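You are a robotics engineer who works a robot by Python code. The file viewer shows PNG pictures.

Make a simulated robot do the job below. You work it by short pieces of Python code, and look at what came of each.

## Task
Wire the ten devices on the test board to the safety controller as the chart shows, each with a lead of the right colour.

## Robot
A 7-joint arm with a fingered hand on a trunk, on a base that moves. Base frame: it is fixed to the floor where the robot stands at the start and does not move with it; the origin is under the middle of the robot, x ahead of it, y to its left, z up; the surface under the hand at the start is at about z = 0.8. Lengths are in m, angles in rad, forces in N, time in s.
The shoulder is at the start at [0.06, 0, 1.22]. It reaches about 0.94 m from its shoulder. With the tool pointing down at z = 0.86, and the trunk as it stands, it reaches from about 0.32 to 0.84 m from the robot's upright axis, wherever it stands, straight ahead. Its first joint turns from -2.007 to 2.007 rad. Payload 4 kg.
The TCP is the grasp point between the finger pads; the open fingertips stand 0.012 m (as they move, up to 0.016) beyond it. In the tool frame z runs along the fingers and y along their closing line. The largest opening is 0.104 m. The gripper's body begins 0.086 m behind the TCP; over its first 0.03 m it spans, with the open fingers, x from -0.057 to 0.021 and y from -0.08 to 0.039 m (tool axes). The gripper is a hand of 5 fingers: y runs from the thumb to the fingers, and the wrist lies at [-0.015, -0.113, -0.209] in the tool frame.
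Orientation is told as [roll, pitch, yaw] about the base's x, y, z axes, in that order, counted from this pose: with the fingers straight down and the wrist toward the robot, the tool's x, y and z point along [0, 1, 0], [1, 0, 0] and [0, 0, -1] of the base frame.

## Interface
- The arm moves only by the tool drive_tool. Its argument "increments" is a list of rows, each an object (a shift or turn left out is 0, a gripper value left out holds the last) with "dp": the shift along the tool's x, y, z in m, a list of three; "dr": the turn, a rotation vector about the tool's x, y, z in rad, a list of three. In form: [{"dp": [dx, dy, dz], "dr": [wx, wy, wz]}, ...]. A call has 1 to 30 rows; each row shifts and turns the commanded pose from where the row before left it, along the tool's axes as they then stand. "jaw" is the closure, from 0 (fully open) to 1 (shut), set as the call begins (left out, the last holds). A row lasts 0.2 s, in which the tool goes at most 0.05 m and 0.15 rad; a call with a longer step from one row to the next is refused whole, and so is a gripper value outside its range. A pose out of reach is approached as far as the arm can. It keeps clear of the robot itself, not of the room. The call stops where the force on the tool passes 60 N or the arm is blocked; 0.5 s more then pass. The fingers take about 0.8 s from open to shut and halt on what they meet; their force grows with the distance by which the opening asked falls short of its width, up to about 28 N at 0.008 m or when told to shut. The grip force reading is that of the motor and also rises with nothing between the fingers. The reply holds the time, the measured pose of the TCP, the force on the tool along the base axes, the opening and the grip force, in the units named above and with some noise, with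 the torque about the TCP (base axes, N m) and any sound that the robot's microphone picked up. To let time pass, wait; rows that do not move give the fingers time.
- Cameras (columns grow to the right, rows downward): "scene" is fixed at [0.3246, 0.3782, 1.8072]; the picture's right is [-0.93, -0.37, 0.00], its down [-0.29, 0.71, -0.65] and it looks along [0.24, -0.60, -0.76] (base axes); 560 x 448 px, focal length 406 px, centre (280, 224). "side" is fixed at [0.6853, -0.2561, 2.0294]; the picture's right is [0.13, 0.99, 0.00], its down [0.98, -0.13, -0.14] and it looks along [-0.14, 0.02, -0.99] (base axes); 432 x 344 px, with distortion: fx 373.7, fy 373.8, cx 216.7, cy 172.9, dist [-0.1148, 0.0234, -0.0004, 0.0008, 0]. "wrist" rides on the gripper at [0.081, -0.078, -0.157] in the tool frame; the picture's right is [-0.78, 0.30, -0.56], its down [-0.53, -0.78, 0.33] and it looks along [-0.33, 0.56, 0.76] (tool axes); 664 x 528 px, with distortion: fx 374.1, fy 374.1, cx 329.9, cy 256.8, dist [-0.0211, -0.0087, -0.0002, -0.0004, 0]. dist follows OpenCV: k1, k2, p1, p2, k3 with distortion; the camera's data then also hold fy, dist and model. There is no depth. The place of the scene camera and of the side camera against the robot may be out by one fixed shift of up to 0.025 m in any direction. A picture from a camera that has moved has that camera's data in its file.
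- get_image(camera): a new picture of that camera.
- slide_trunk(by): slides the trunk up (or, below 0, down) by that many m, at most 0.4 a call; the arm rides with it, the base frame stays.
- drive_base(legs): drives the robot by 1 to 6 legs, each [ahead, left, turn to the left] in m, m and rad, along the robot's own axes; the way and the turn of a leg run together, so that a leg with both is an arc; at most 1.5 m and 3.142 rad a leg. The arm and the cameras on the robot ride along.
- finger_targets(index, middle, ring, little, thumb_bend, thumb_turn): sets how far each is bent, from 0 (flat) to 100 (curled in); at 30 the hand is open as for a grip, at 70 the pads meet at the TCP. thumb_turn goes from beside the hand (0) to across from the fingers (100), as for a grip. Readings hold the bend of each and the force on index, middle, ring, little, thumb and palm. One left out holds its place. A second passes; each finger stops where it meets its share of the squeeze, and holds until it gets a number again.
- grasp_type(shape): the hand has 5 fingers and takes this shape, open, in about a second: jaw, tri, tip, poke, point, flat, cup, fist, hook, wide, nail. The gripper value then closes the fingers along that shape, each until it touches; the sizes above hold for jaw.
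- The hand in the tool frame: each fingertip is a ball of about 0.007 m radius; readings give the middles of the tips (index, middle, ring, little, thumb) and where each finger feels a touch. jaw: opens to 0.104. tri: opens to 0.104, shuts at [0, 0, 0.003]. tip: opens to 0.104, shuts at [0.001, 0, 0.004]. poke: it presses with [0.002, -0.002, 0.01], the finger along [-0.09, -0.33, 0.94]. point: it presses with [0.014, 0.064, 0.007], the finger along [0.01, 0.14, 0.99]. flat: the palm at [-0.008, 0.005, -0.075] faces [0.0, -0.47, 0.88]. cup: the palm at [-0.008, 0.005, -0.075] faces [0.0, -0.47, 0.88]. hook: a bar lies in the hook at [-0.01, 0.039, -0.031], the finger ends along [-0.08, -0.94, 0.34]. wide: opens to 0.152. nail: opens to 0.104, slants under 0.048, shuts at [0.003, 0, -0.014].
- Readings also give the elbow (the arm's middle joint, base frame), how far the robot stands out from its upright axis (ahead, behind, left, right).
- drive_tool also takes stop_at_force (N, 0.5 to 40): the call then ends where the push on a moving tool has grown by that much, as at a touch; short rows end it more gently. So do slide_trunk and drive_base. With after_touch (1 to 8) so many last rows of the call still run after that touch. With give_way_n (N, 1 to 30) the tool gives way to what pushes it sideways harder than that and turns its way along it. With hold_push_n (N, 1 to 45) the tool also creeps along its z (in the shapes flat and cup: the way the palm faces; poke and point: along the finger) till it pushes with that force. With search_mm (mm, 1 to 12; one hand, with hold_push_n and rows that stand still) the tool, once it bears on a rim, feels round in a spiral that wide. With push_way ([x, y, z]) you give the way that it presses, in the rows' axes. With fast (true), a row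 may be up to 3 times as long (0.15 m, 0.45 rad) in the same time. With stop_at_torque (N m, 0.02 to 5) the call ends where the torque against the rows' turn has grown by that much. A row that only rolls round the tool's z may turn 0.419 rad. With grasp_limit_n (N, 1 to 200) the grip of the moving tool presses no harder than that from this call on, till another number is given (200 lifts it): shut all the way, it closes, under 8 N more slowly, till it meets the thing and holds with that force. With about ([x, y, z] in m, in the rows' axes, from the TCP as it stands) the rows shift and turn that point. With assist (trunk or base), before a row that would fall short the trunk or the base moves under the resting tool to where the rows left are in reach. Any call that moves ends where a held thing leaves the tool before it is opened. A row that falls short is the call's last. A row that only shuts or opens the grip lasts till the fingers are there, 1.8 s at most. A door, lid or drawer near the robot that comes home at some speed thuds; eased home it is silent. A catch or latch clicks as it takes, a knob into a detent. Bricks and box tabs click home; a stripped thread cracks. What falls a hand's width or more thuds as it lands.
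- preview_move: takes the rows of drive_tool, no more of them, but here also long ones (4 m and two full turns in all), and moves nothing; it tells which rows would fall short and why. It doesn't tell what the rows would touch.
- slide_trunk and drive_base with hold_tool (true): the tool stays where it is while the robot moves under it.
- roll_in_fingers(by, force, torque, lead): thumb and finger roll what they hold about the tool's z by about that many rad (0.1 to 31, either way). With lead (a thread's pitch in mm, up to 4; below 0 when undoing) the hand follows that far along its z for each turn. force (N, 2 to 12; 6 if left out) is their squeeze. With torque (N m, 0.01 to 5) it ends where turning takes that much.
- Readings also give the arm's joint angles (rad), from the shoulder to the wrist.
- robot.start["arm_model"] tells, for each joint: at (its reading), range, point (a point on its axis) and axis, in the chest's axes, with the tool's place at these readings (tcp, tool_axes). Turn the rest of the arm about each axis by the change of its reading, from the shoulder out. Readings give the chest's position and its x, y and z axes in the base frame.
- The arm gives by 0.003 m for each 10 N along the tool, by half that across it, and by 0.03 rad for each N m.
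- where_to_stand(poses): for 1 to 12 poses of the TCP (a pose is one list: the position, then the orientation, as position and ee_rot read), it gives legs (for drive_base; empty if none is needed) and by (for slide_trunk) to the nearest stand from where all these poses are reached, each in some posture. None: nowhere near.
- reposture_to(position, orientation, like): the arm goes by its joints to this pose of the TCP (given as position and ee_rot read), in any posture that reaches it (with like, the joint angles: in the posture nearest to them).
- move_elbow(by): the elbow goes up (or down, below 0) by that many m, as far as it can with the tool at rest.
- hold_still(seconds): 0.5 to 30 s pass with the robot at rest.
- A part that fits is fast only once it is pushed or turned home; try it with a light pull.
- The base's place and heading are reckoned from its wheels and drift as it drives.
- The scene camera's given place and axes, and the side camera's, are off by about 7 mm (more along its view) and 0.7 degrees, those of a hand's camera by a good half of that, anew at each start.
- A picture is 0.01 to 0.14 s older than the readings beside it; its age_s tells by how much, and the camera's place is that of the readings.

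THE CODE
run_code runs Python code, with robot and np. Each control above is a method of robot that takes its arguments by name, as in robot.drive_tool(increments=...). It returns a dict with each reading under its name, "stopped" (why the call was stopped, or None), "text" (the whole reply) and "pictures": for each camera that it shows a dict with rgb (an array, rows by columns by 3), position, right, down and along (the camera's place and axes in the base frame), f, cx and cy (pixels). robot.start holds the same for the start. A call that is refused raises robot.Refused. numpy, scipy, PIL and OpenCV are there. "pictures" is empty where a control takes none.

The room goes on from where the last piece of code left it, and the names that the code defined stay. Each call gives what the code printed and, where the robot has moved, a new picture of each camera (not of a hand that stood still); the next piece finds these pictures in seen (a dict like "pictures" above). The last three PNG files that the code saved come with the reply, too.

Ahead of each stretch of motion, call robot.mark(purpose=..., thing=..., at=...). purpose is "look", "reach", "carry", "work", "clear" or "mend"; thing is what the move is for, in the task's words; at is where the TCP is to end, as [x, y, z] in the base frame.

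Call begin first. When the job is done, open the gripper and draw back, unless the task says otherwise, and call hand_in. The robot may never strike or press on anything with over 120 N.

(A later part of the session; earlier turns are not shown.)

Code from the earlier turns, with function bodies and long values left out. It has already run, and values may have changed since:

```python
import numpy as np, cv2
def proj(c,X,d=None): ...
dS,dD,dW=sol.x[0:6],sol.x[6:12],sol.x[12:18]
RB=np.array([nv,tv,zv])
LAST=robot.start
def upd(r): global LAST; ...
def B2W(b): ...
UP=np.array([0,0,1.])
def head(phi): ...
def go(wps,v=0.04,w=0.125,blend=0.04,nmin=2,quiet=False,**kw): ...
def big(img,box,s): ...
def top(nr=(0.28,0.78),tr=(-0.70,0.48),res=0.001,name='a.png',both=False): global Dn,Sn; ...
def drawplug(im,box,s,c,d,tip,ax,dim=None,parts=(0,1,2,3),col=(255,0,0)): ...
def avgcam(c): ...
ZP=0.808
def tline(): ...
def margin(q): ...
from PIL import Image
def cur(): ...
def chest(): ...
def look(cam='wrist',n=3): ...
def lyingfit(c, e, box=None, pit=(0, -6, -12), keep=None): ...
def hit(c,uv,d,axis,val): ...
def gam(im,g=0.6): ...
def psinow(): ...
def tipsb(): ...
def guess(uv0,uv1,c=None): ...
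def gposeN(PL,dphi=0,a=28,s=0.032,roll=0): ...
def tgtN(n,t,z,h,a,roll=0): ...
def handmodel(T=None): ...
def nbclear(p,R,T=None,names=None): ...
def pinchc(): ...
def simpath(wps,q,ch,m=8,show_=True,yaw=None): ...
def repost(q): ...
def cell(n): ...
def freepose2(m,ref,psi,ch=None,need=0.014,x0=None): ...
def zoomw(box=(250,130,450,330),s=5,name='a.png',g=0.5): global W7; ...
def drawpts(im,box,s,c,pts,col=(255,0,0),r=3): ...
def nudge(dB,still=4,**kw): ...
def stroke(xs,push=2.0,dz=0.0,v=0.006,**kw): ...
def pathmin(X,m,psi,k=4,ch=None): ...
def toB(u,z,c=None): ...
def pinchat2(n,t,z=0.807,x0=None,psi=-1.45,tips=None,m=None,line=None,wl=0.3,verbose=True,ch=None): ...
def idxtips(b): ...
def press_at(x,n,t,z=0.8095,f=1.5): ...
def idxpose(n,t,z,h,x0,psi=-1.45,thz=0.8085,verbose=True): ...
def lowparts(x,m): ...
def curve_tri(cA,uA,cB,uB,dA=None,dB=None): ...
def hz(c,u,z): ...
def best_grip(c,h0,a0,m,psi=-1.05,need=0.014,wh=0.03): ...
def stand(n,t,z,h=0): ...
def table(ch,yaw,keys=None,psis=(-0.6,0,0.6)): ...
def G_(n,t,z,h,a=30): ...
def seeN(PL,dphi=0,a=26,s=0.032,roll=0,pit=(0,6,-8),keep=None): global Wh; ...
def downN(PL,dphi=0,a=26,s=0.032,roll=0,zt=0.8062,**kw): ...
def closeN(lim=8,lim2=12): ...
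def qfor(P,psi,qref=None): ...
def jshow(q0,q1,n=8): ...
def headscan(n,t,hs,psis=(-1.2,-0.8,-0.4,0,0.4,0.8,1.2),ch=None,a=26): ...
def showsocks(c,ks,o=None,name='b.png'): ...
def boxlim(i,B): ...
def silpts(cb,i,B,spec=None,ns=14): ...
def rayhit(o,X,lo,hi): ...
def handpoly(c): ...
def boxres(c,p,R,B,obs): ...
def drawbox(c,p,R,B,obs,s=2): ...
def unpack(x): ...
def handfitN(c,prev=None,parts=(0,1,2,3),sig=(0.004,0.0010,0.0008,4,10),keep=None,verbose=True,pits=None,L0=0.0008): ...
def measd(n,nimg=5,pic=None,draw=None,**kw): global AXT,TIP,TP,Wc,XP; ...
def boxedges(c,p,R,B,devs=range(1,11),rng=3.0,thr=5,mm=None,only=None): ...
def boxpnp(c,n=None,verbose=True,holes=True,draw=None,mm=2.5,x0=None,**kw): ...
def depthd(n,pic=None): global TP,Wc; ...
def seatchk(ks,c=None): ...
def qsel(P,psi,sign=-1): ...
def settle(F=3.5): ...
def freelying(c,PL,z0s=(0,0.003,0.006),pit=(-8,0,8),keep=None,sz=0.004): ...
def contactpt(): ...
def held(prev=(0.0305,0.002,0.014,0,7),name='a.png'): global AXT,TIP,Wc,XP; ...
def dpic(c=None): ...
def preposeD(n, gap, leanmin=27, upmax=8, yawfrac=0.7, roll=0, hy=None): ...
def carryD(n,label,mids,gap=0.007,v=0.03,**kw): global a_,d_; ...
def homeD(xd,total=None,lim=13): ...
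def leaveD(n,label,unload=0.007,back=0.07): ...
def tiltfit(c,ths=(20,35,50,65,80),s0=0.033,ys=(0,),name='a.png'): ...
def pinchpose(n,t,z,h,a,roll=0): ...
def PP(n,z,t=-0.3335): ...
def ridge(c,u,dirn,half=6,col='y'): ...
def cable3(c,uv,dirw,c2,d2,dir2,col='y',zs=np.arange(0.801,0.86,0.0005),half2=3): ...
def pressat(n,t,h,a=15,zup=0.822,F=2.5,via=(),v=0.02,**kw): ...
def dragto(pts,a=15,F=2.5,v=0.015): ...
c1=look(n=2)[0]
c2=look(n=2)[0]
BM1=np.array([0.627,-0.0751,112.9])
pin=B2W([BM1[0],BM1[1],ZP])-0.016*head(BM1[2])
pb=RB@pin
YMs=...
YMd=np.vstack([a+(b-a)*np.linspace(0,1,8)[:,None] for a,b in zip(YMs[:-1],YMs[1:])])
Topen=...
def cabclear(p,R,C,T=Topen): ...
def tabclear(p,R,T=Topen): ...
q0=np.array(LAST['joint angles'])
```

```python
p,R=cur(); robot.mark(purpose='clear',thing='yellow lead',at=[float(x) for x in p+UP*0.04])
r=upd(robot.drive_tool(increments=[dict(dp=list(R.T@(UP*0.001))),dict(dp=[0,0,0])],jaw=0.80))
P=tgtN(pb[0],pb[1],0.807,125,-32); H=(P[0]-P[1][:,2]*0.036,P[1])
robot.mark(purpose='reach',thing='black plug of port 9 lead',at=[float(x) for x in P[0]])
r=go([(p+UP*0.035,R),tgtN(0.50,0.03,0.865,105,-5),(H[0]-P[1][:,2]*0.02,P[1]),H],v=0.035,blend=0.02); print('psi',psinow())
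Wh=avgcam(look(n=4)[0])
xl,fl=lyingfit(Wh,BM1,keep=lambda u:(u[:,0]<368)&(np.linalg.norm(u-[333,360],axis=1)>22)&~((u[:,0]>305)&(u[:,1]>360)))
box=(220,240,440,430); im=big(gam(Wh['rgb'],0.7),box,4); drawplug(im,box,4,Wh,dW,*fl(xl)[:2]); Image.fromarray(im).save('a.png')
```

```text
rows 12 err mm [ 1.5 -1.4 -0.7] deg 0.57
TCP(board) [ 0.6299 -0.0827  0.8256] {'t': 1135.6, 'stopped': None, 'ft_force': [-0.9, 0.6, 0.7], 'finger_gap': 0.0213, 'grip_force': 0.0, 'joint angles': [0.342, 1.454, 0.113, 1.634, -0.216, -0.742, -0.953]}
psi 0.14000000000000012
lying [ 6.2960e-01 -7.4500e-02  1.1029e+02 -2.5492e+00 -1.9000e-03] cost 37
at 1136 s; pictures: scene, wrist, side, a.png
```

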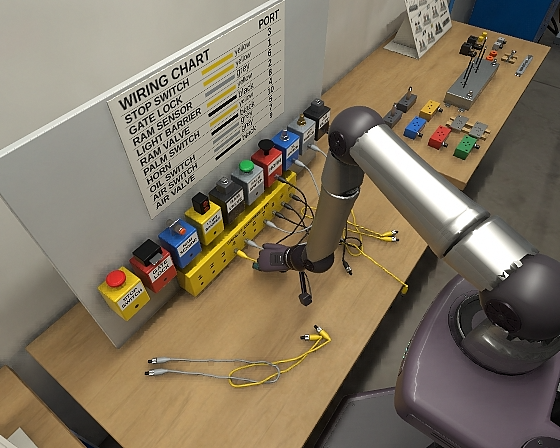

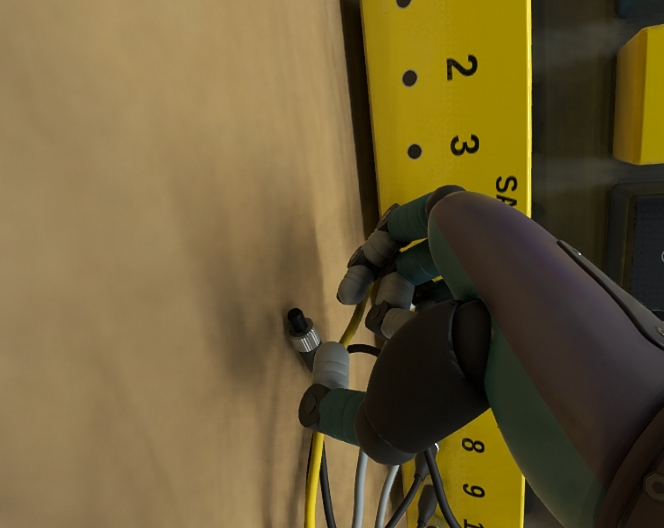

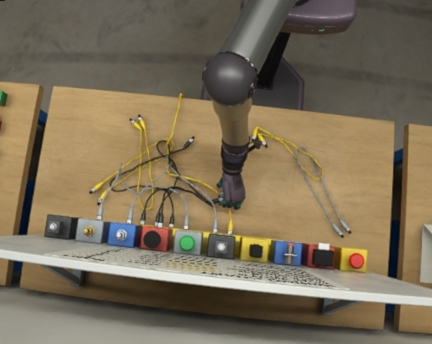

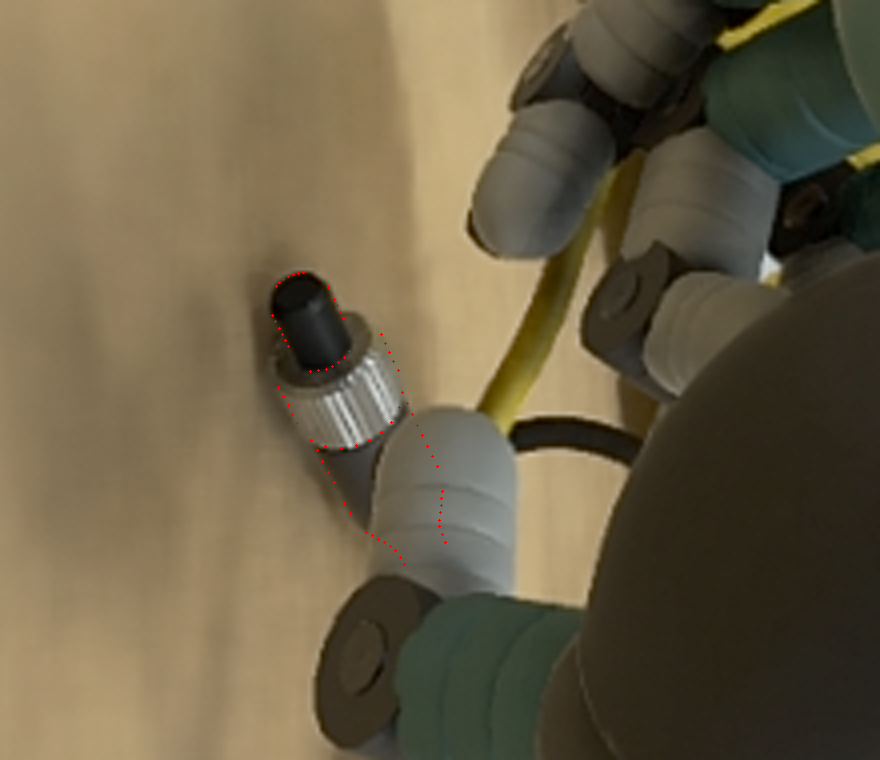

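```python
print(tipsb()[[0,1,4]], RB@np.array(Wh['position']))
im=big(gam(Wh['rgb'],0.7),box,4)
for X in YMd[::2]:
    u=proj(Wh,B2W(X),dW); cv2.circle(im,(int((u[0]-box[0])*4),int((u[1]-box[1])*4)),3,(255,0,0),-1)
Image.fromarray(im).save('a.png')
for uv in ((347,336),(353,320),(362,303),(373,286)):
    print(uv,[hit(Wh,uv,dW,2,z).tolist() for z in (0.82,0.83,0.84)])
```

```text
[[ 0.6397 -0.0646  0.8354]
 [ 0.6175 -0.0709  0.8696]
 [ 0.609  -0.0847  0.8372]] [ 0.4785 -0.0018  0.9155]
(347, 336) [[0.658, -0.101, 0.82], [0.639, -0.09, 0.83], [0.62, -0.079, 0.84]]
(353, 320) [[0.668, -0.095, 0.82], [0.648, -0.085, 0.83], [0.628, -0.075, 0.84]]
(362, 303) [[0.684, -0.091, 0.82], [0.662, -0.081, 0.83], [0.64, -0.071, 0.84]]
(373, 286) [[0.704, -0.087, 0.82], [0.68, -0.077, 0.83], [0.656, -0.068, 0.84]]
at 1136 s; pictures: a.png
```

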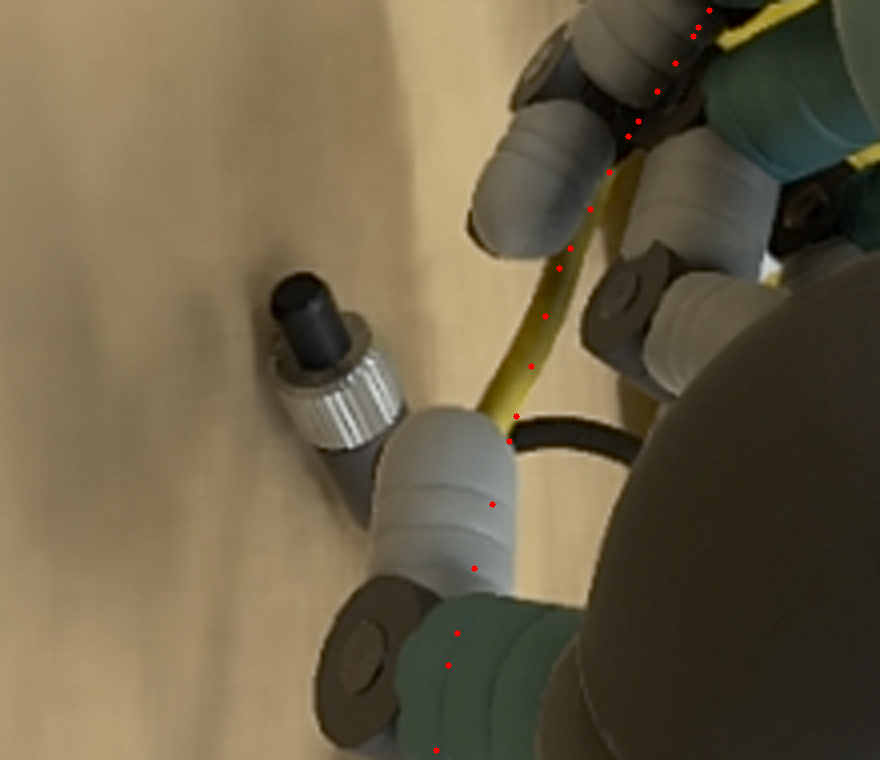

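```python
off=cur()[0]-Wh['ap']
pb=RB@(B2W([0.628,-0.075,ZP])-0.015*head(112))
g,R=pinchpose(pb[0],pb[1],0.8072,122,-32); g=g+off
r=go([(g+head(125)*0.013+UP*0.008,R),(g+head(125)*0.005+UP*0.002,R),(g,R)],v=0.010,blend=0.004); print(r['finger forces'],tipsb()[[0,4]])
r=closeN()
Wh=avgcam(look(n=2)[0]); Image.fromarray(big(gam(Wh['rgb'],0.6),box,4)).save('a.png')
```

```text
rows 6 err mm [-1.8  0.   2. ] deg 0.55
TCP(board) [ 0.6379 -0.0976  0.7988] {'t': 1137.1, 'stopped': None, 'ft_force': [1.0, 1.3, 2.0], 'finger_gap': 0.0213, 'grip_force': 0.0, 'joint angles': [0.36, 1.539, 0.113, 1.525, -0.215, -0.728, -0.92]}
[0.4, 0.0, 0.0, 0.0, 0.4, 0.0] [[ 0.6485 -0.0802  0.809 ]
 [ 0.6168 -0.0987  0.8102]]
shut 7.7 0.0107 [6.7, 0.1, 0.0, 0.0, 6.7, 0.0] [1.3, 1.1, 1.3] [0.8072 0.8081]
lift None 4.9 0.0086 [6.5, 0.0, 0.0, 0.1, 6.8, 0.0] [0.8181 0.8204]
   idx [ -3.6 -10.9  12.9] thb [-5.9 14.5 13.7] touch [-3.8 -5.9 12.8] [-5.8  8.7 12.1]
at 1139 s; pictures: scene, wrist, side, a.png
```

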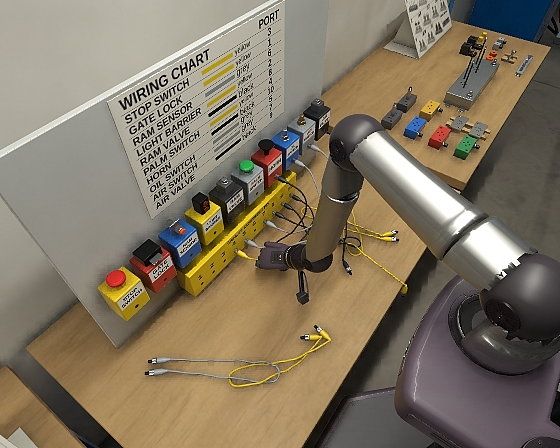

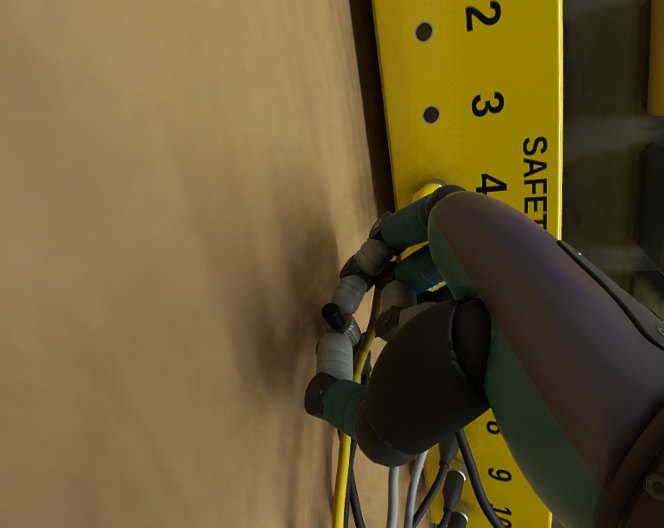

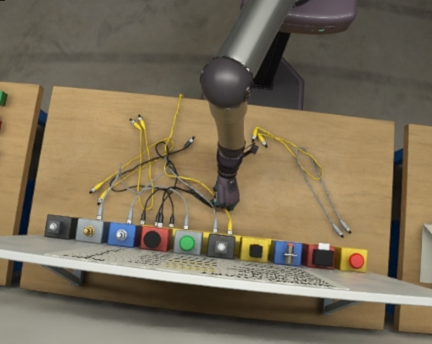

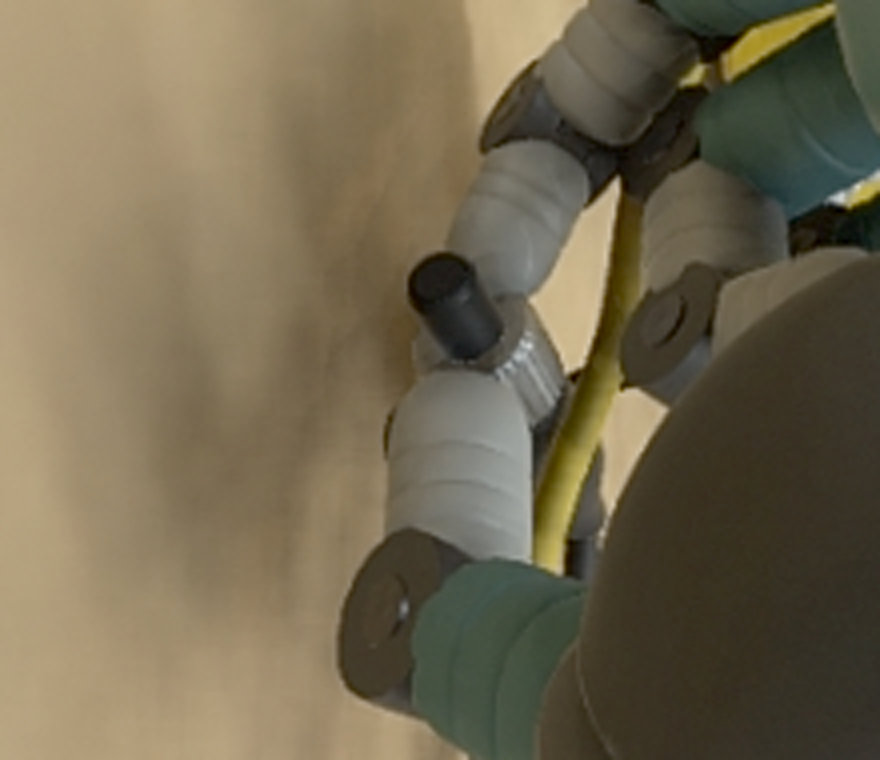

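```python
wps=[pinchpose(0.607,-0.062,0.817,122,-30),pinchpose(0.565,-0.06,0.815,105,-12),pinchpose(0.535,-0.075,0.812,75,12),pinchpose(0.525,-0.085,0.8095,52,26)]
q=simpath(wps,np.array(LAST['joint angles']),chest()[0])
robot.mark(purpose='carry',thing='black plug of port 9 lead, out from under the cables',at=[float(x) for x in wps[-1][0]])
r=go(wps,v=0.02,blend=0.015); tline(); print(tipsb()[[0,4]],'psi',psinow())
Wh=avgcam(look(n=3)[0]); Image.fromarray(big(gam(Wh['rgb'],0.7),box,4)).save('a.png')
```

```text
0 [ 0.614 -0.069  0.807] [ 0.33  1.5   0.13  1.63 -0.17 -0.77 -0.93] margin 1.02 step 0.01 E [ 0.45 -0.09  1.34] W [ 0.47 -0.05  1.  ] arm/board 0.208 hand 0.028 chest 0.209
1 [ 0.568 -0.065  0.802] [ 0.5   1.48  0.24  1.71 -0.15 -0.65 -0.74] margin 0.95 step 0.03 E [ 0.43 -0.15  1.35] W [ 0.45 -0.07  1.01] arm/board 0.228 hand 0.028 chest 0.188
2 [ 0.537 -0.076  0.798] [ 0.86  1.59  0.42  1.75 -0.2  -0.63 -0.43] margin 0.90 step 0.05 E [ 0.35 -0.25  1.31] W [ 0.41 -0.1   1.  ] arm/board 0.248 hand 0.027 chest 0.144
3 [ 0.528 -0.084  0.796] [ 1.08  1.74  0.51  1.78 -0.25 -0.79 -0.24] margin 0.87 step 0.03 E [ 0.29 -0.29  1.26] W [ 0.37 -0.1   0.98] arm/board 0.288 hand 0.013 chest 0.107
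rows 16 err mm [1.  0.9 0.8] deg 0.33
TCP(board) [ 0.5293 -0.0828  0.7965] {'t': 1143.3, 'stopped': None, 'ft_force': [0.4, 1.0, 0.5], 'finger_gap': 0.0087, 'grip_force': 5.6, 'joint angles': [1.075, 1.742, 0.52, 1.777, -0.241, -0.787, -0.248]}
   idx [ -3.6 -10.9  12.9] thb [-7.  14.1 13.4] touch [-4.7 -6.2 12.8] [-6.4  8.6 14.4]
[[ 0.5367 -0.091   0.8097]
 [ 0.5149 -0.0784  0.8107]] psi 0.8700000000000001
at 1143 s; pictures: scene, wrist, side, a.png
```

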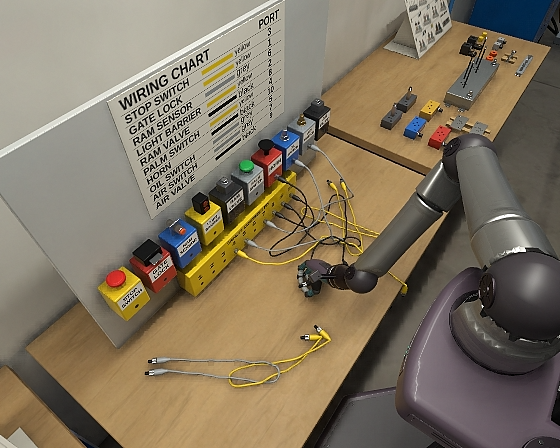

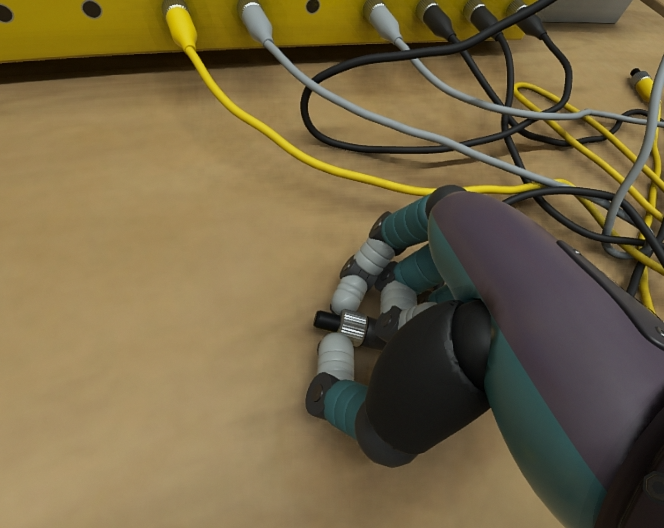

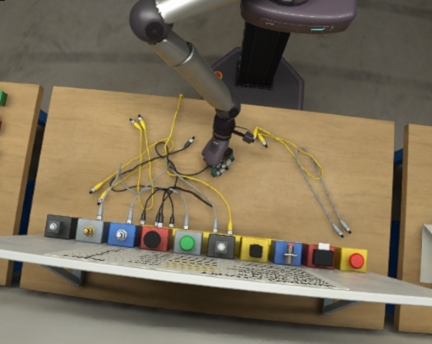

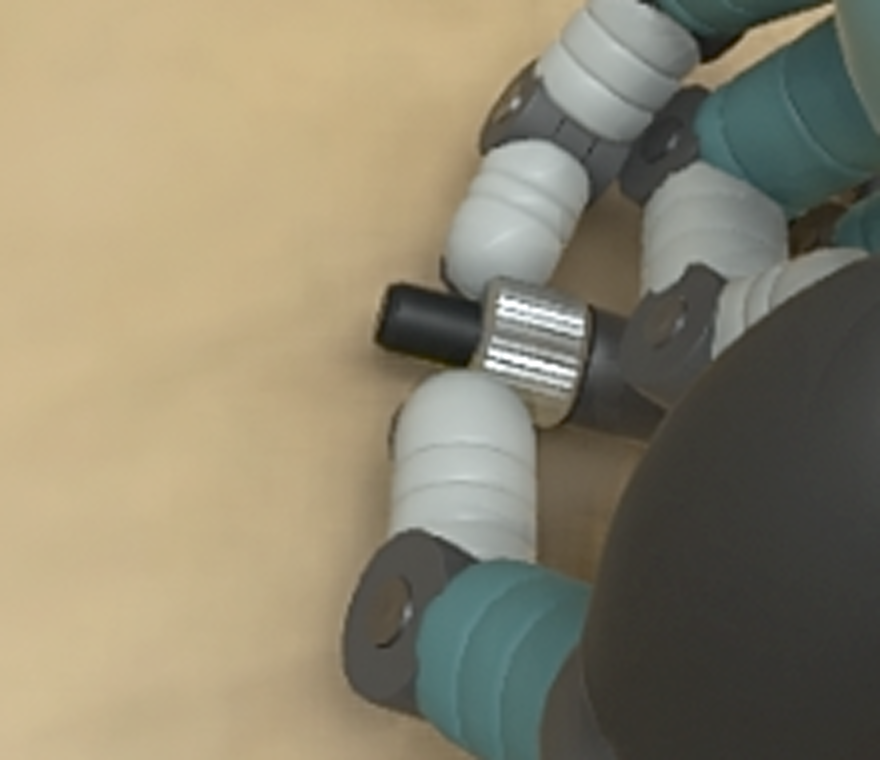

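```python
p,R=cur(); robot.mark(purpose='reach',thing='black plug of port 9 lead',at=[float(x) for x in p-head(52)*0.02])
r=upd(robot.drive_tool(increments=[dict(dp=list(R.T@(-UP*0.0012))),dict(dp=[0,0,0])],jaw=0.79,grasp_limit_n=8))
r=upd(robot.drive_tool(increments=[dict(dp=list(R.T@(-head(52)*0.010+UP*0.0005)))]*2))
c0=RB@(p+R@np.array([0.002,-0.004,-0.0145])+head(52)*0.011)
PL=seeN(np.array([c0[0],c0[1],50]),0,26); print(PL,tipsb()[[0,4]])
```

```text
lying [ 5.3140e-01 -7.7300e-02  6.3212e+01  1.0226e+01 -3.0000e-04] cost 56
shift [ 1.2 -2.  13.2]
[ 0.5314 -0.0773 63.2123] [[ 0.53   -0.115   0.8113]
 [ 0.5    -0.0922  0.812 ]]
at 1145 s; pictures: scene, wrist, side, a.png
```

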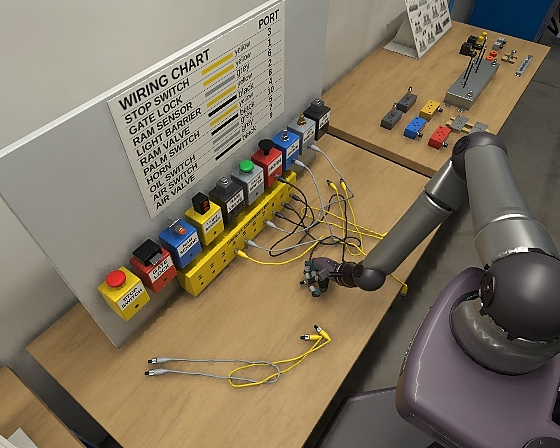

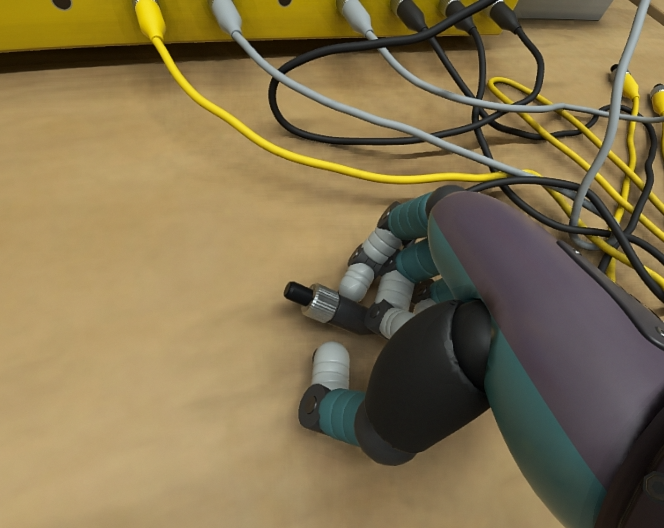

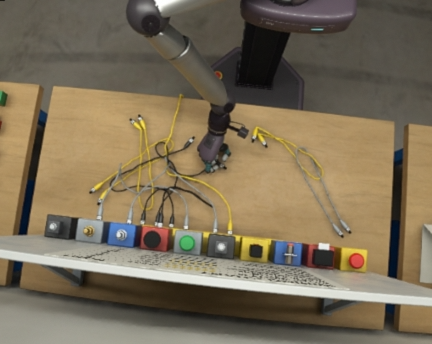

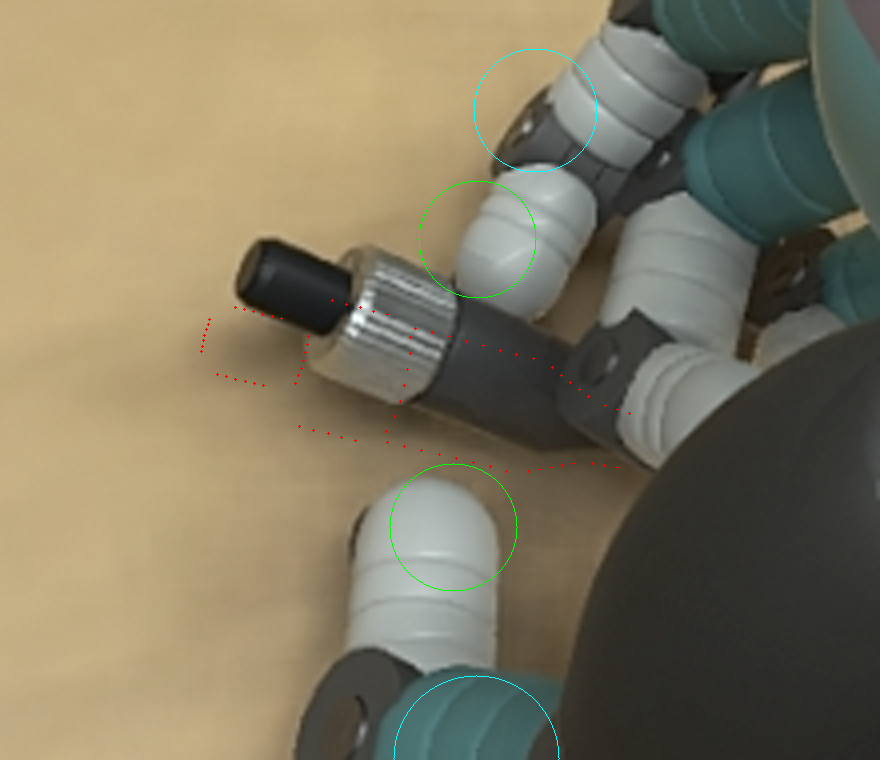

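```python
PL=guess((286,289),(362,319)); print(PL)
x,f=freelying(Wh,PL)
PL=seeN(PL,0,26); print(PL,tipsb()[[0,4]])
```

```text
[ 0.54   -0.084  50.0131]
tip [ 0.5321 -0.0812  0.8239] yaw 59.3 pitch 19.2 z at pinch 0.8137 sd z 0.6 pitch 0.8 cost 30
tip [ 0.5321 -0.0812  0.8239] yaw 59.3 pitch 19.4 z at pinch 0.8136 sd z 0.6 pitch 0.8 cost 30
tip [ 0.5321 -0.0812  0.8239] yaw 59.3 pitch 19.3 z at pinch 0.8136 sd z 0.6 pitch 0.8 cost 30
lying [ 5.3410e-01 -8.3800e-02  5.9023e+01  2.0256e+01  6.0000e-03] cost 59
shift [-5.9  0.2  9. ]
[ 0.5341 -0.0838 59.0227] [[ 0.53   -0.115   0.8113]
 [ 0.5    -0.0922  0.812 ]]
at 1145 s; pictures: a.png
```

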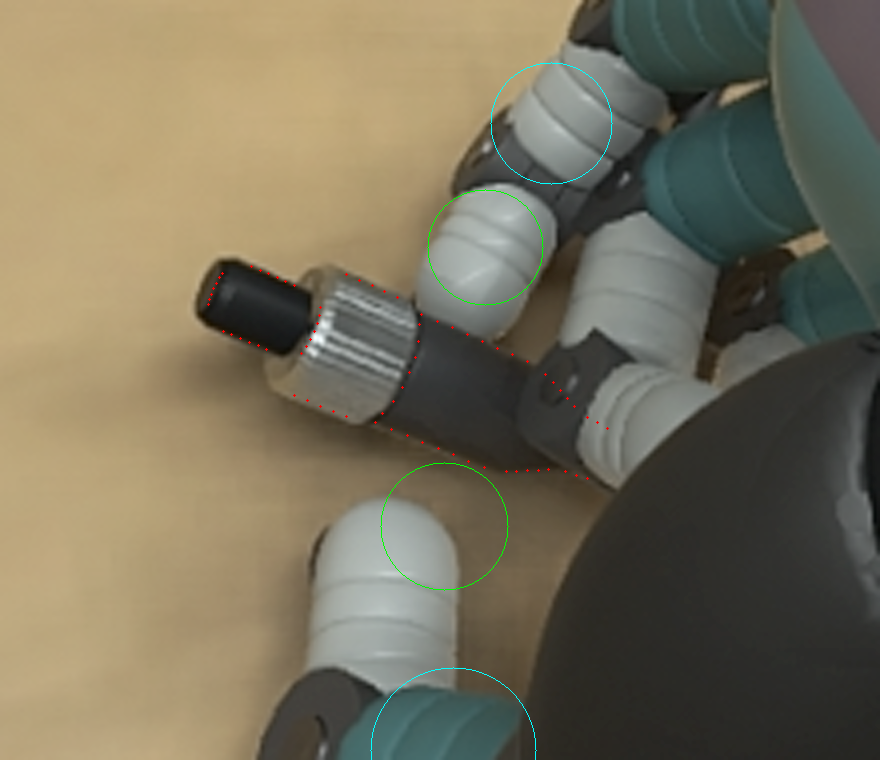

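```python
g,R=pinchpose(0.5155,-0.1075,0.8062,55,26); g=g+cur()[0]-Wh['ap']
r=go([(g+UP*0.002,R),(g,R)],v=0.006,blend=0.002); settle(); print(LAST['finger forces'],tipsb()[[0,4]])
Wh=avgcam(look(n=3)[0]); x,f=freelying(Wh,PL)
im=big(gam(Wh['rgb'],0.7),box,4); drawplug(im,box,4,Wh,dW,*f(x)[:2]); Image.fromarray(im).save('a.png')
```

```text
rows 3 err mm [0.5 2.7 1.7] deg 0.3
TCP(board) [ 0.5176 -0.1024  0.7937] {'t': 1146.6, 'stopped': None, 'ft_force': [2.3, 1.6, 11.6], 'finger_gap': 0.0228, 'grip_force': 0.0, 'joint angles': [1.131, 1.728, 0.489, 1.763, -0.344, -0.714, -0.22]}
[5.7, 0.2, 0.1, 0.0, 4.5, 0.0] [[ 0.5307 -0.1155  0.808 ]
 [ 0.4998 -0.0942  0.8084]]
tip [ 0.5356 -0.087   0.8037] yaw 61.5 pitch 20.0 z at pinch 0.7931 sd z 0.8 pitch 1.1 cost 46
tip [ 0.5362 -0.0874  0.8018] yaw 63.9 pitch 21.8 z at pinch 0.7903 sd z 0.8 pitch 1.0 cost 48
tip [ 0.5358 -0.0874  0.8027] yaw 65.3 pitch 26.7 z at pinch 0.7888 sd z 1.0 pitch 0.8 cost 50
at 1147 s; pictures: scene, wrist, side, a.png
```

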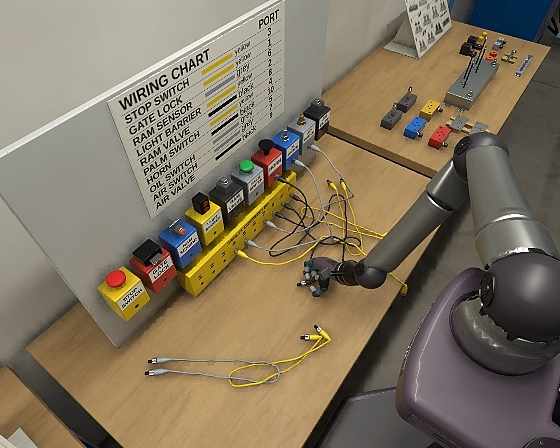

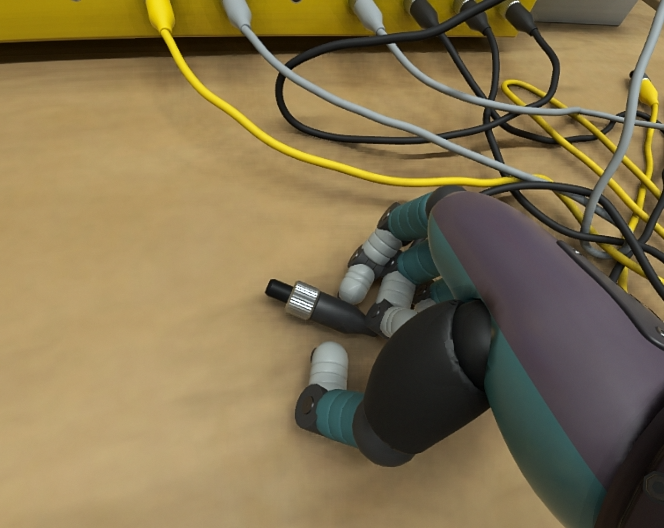

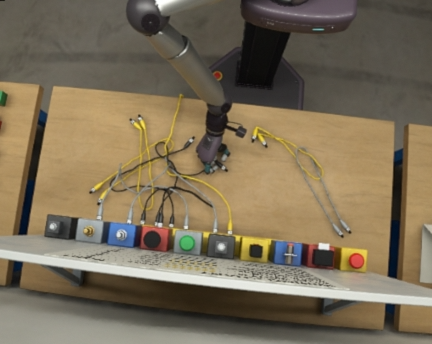

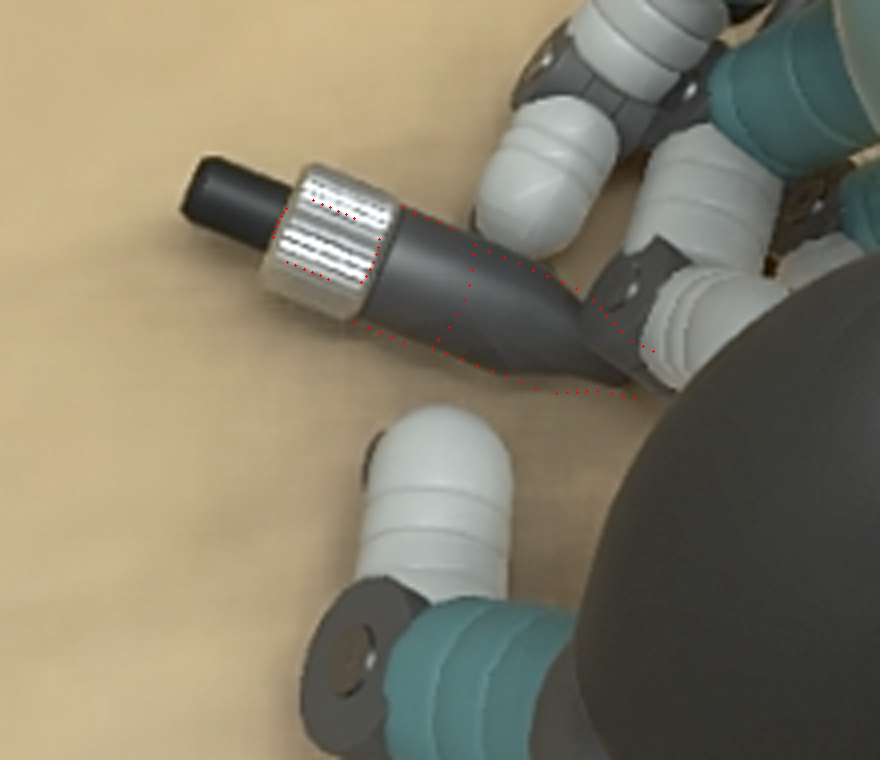

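```python
PL=guess((267,287),(362,323)); PL=seeN(PL,0,26); print(PL)
off=cur()[0]-Wh['ap']; p,R0=cur()
pb=RB@(B2W([PL[0],PL[1],ZP])-0.032*head(PL[2])); g,R=pinchpose(pb[0],pb[1],0.8082,PL[2],26); g=g+off; print((RB@(g-p)*1e3).round(1))
r=go([(p+UP*0.0025+(g-p)*0.15,R0),(g+UP*0.002,R),(g,R)],v=0.006,blend=0.002); settle(); print(LAST['finger forces'],LAST['ft_force'],tipsb()[[0,4]])
PL=seeN(PL,0,26)
```

```text
lying [ 5.3890e-01 -7.6200e-02  5.4457e+01  5.2751e+00  3.6000e-03] cost 6
shift [-2.1 -0.2  0.1]
[ 0.5389 -0.0762 54.4572]
[ 5.   2.3 -0. ]
rows 4 err mm [-2.2 -1.1 -0.1] deg 0.28
TCP(board) [ 0.5203 -0.1012  0.7936] {'t': 1147.8, 'stopped': None, 'ft_force': [-4.9, 0.2, 12.7], 'finger_gap': 0.022, 'grip_force': 0.0, 'joint angles': [1.121, 1.724, 0.492, 1.761, -0.33, -0.714, -0.22]}
[4.4, 0.4, 0.0, 0.1, 7.8, 0.0] [-4.9, 0.2, 12.7] [[ 0.5321 -0.1154  0.8069]
 [ 0.5011 -0.0949  0.8083]]
lying [ 5.400e-01 -7.320e-02  5.635e+01 -1.225e-01  2.000e-04] cost 3
shift [1.  3.  1.9]
at 1148 s; pictures: scene, wrist, side, a.png
```

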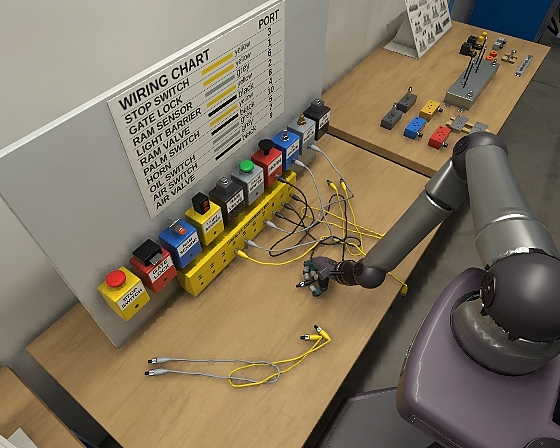

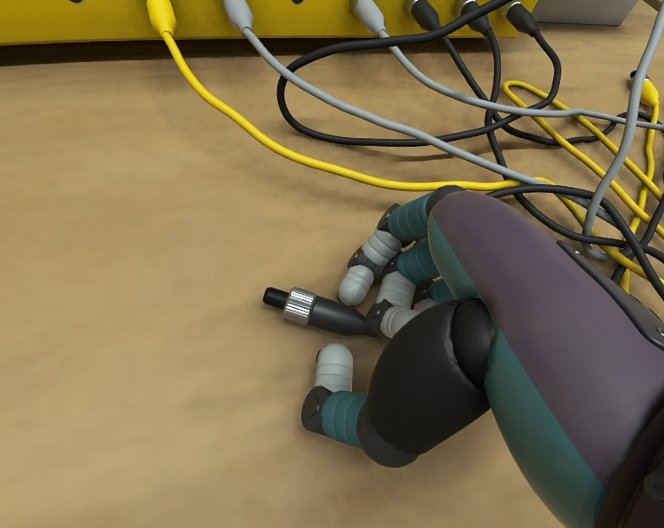

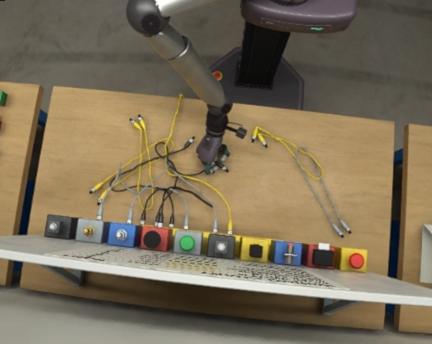

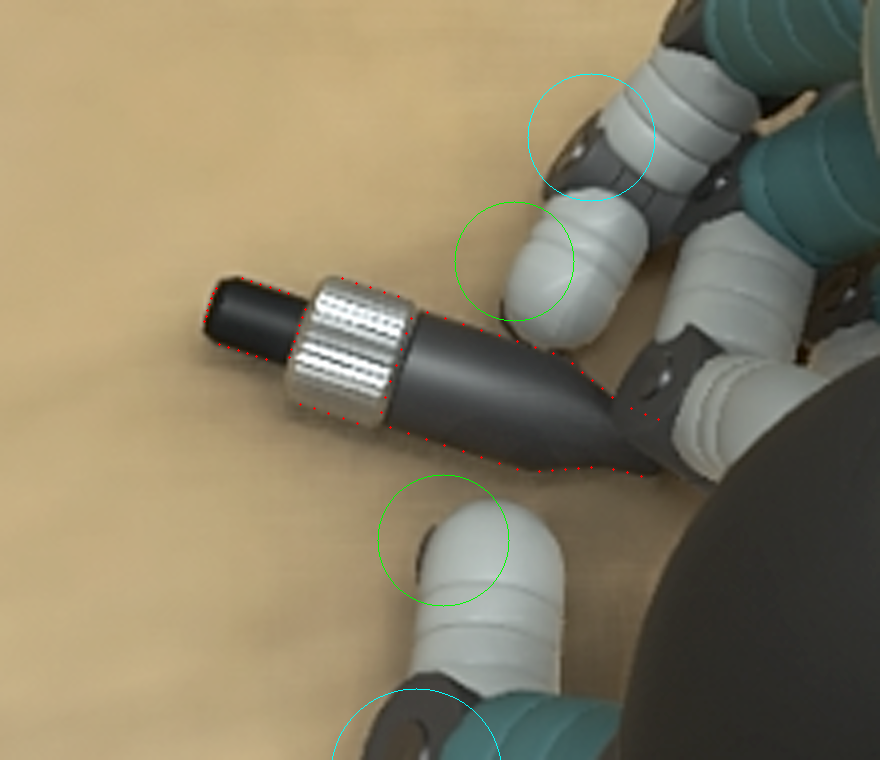

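```python
p,R=cur(); hd=head(56)
r=upd(robot.drive_tool(increments=[dict(dp=list(R.T@v)) for v in (UP*0.0045,hd*0.0045,hd*0.001-UP*0.0012)])); print(r['ft_force']); settle(); print(LAST['finger forces'],LAST['ft_force'],tipsb()[[0,4]])
PL=seeN(PL,0,26); p,R=cur(); pc=p+R@pinchc(); print('s',(B2W([PL[0],PL[1],ZP])-pc)@head(PL[2]))
```

```text
[-1.2, -1.2, 3.7]
[1.4, 0.0, 0.0, 0.0, 2.6, 0.1] [-1.2, -1.2, 3.7] [[ 0.5394 -0.1123  0.8073]
 [ 0.5082 -0.0907  0.8082]]
lying [ 5.4390e-01 -6.6400e-02  5.8856e+01 -7.6890e-01  3.0000e-04] cost -8
shift [3.9 6.8 2.5]
s 0.040424043223322895
at 1149 s; pictures: scene, wrist, side, a.png
```

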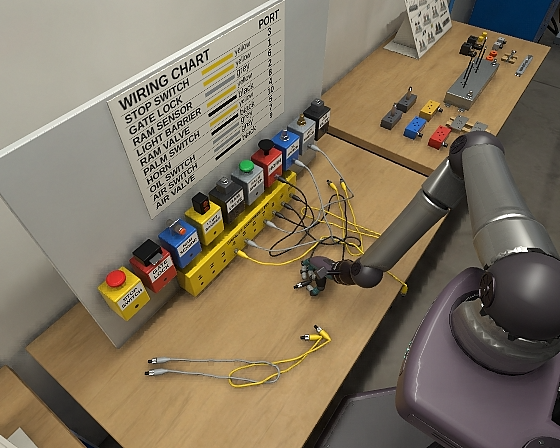

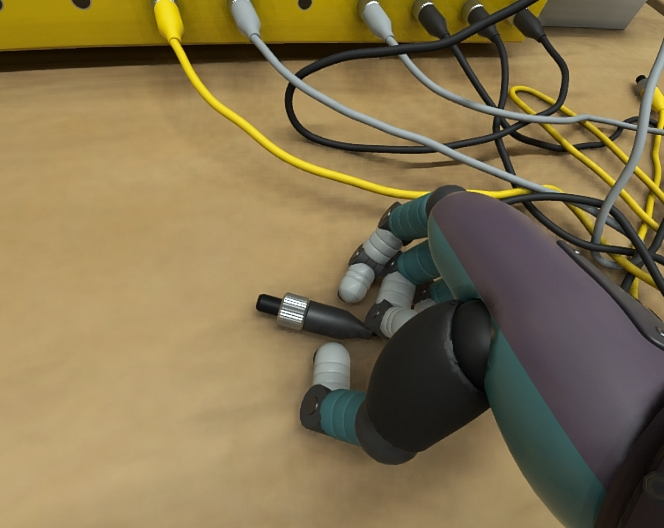

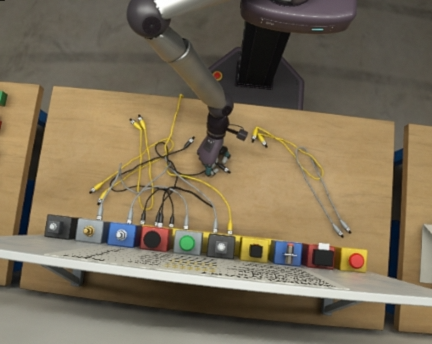

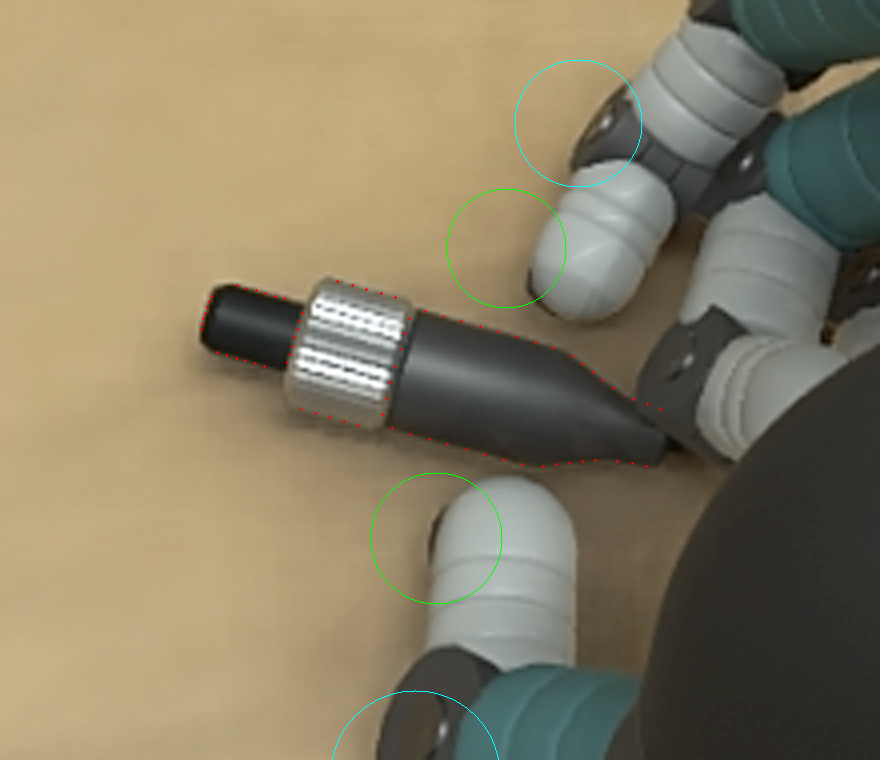

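```python
p,R=cur(); hd=head(58)
r=upd(robot.drive_tool(increments=[dict(dp=list(R.T@v)) for v in (UP*0.010,UP*0.008+hd*0.003,hd*0.006)]))
PL=seeN(PL,0,26); p,R=cur(); pc=p+R@pinchc(); print('s',(B2W([PL[0],PL[1],ZP])-pc)@head(PL[2]))
```

```text
lying [ 5.4570e-01 -6.6800e-02  6.7004e+01 -5.4799e+00  0.0000e+00] cost 78
shift [ 1.9 -0.4  8.1]
s 0.030092085461794458
at 1150 s; pictures: scene, wrist, side, a.png
```

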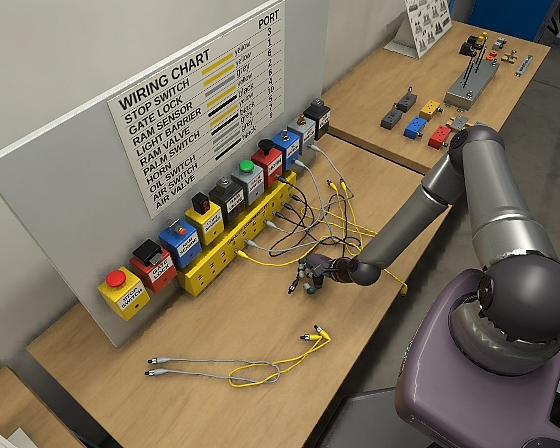

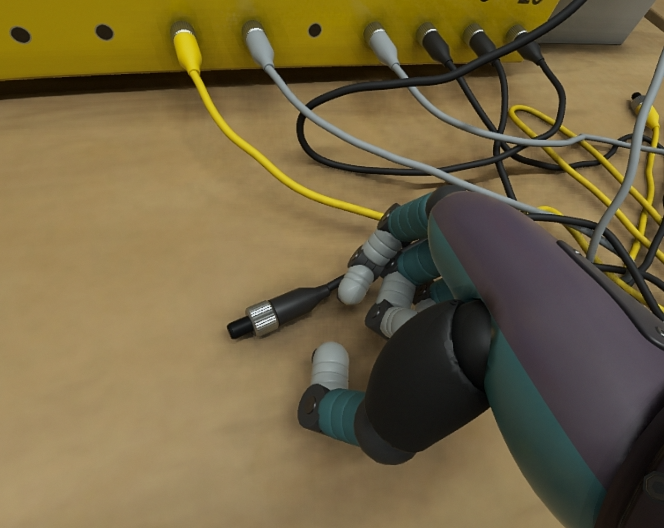

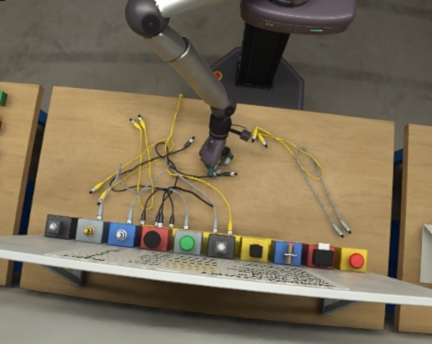

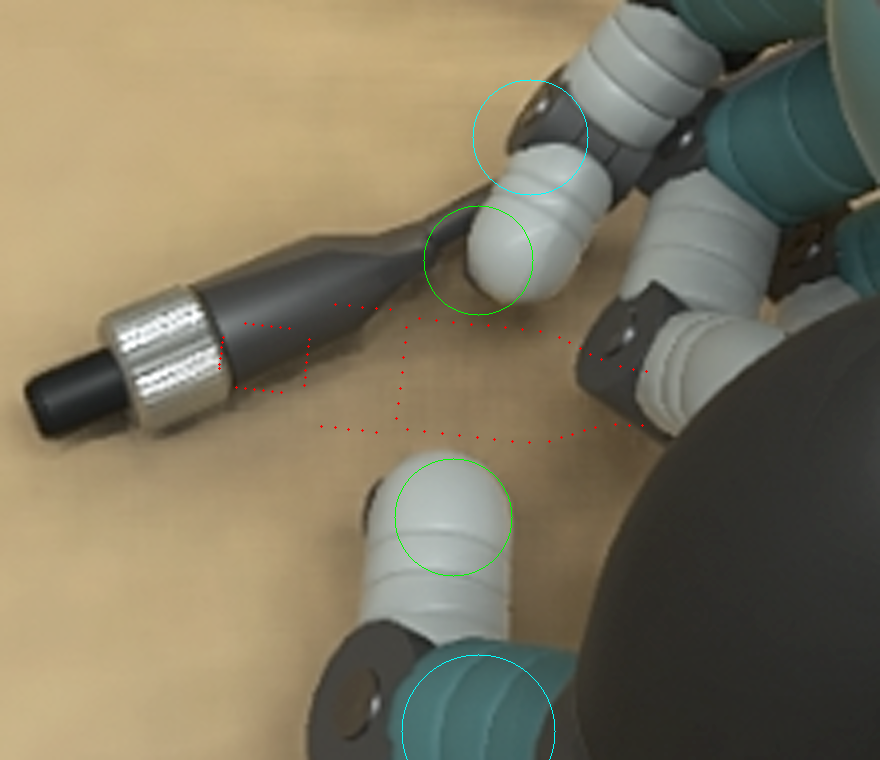

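```python
PL=guess((229,331),(327,289)); print(PL); PL=seeN(PL,0,26); print(PL)
g,R=gposeN(PL,0,26); q=simpath([(g+UP*0.02,R),(g,R)],np.array(LAST['joint angles']),chest()[0]); print(cabclear(g,R,YMd))
```

```text
[ 5.4400e-01 -4.3000e-02  1.0173e+02]
lying [ 5.4340e-01 -4.2800e-02  1.0115e+02 -4.9090e-01 -2.0000e-04] cost -18
shift [-0.6  0.2 -0.6]
[ 5.4343e-01 -4.2807e-02  1.0115e+02]
0 [ 0.55  -0.07   0.814] [ 1.3   1.86  0.89  1.5  -0.93  0.26 -0.48] margin 0.65 step 0.16 E [ 0.21 -0.31  1.21] W [ 0.46 -0.19  1.  ] arm/board 0.236 hand 0.031 chest 0.117
1 [ 0.55  -0.07   0.794] [ 1.31  1.92  0.9   1.44 -0.94  0.27 -0.52] margin 0.65 step 0.01 E [ 0.21 -0.3   1.19] W [ 0.46 -0.19  0.98] arm/board 0.236 hand 0.011 chest 0.132
(9.1, 'little')
at 1150 s; pictures: a.png
```

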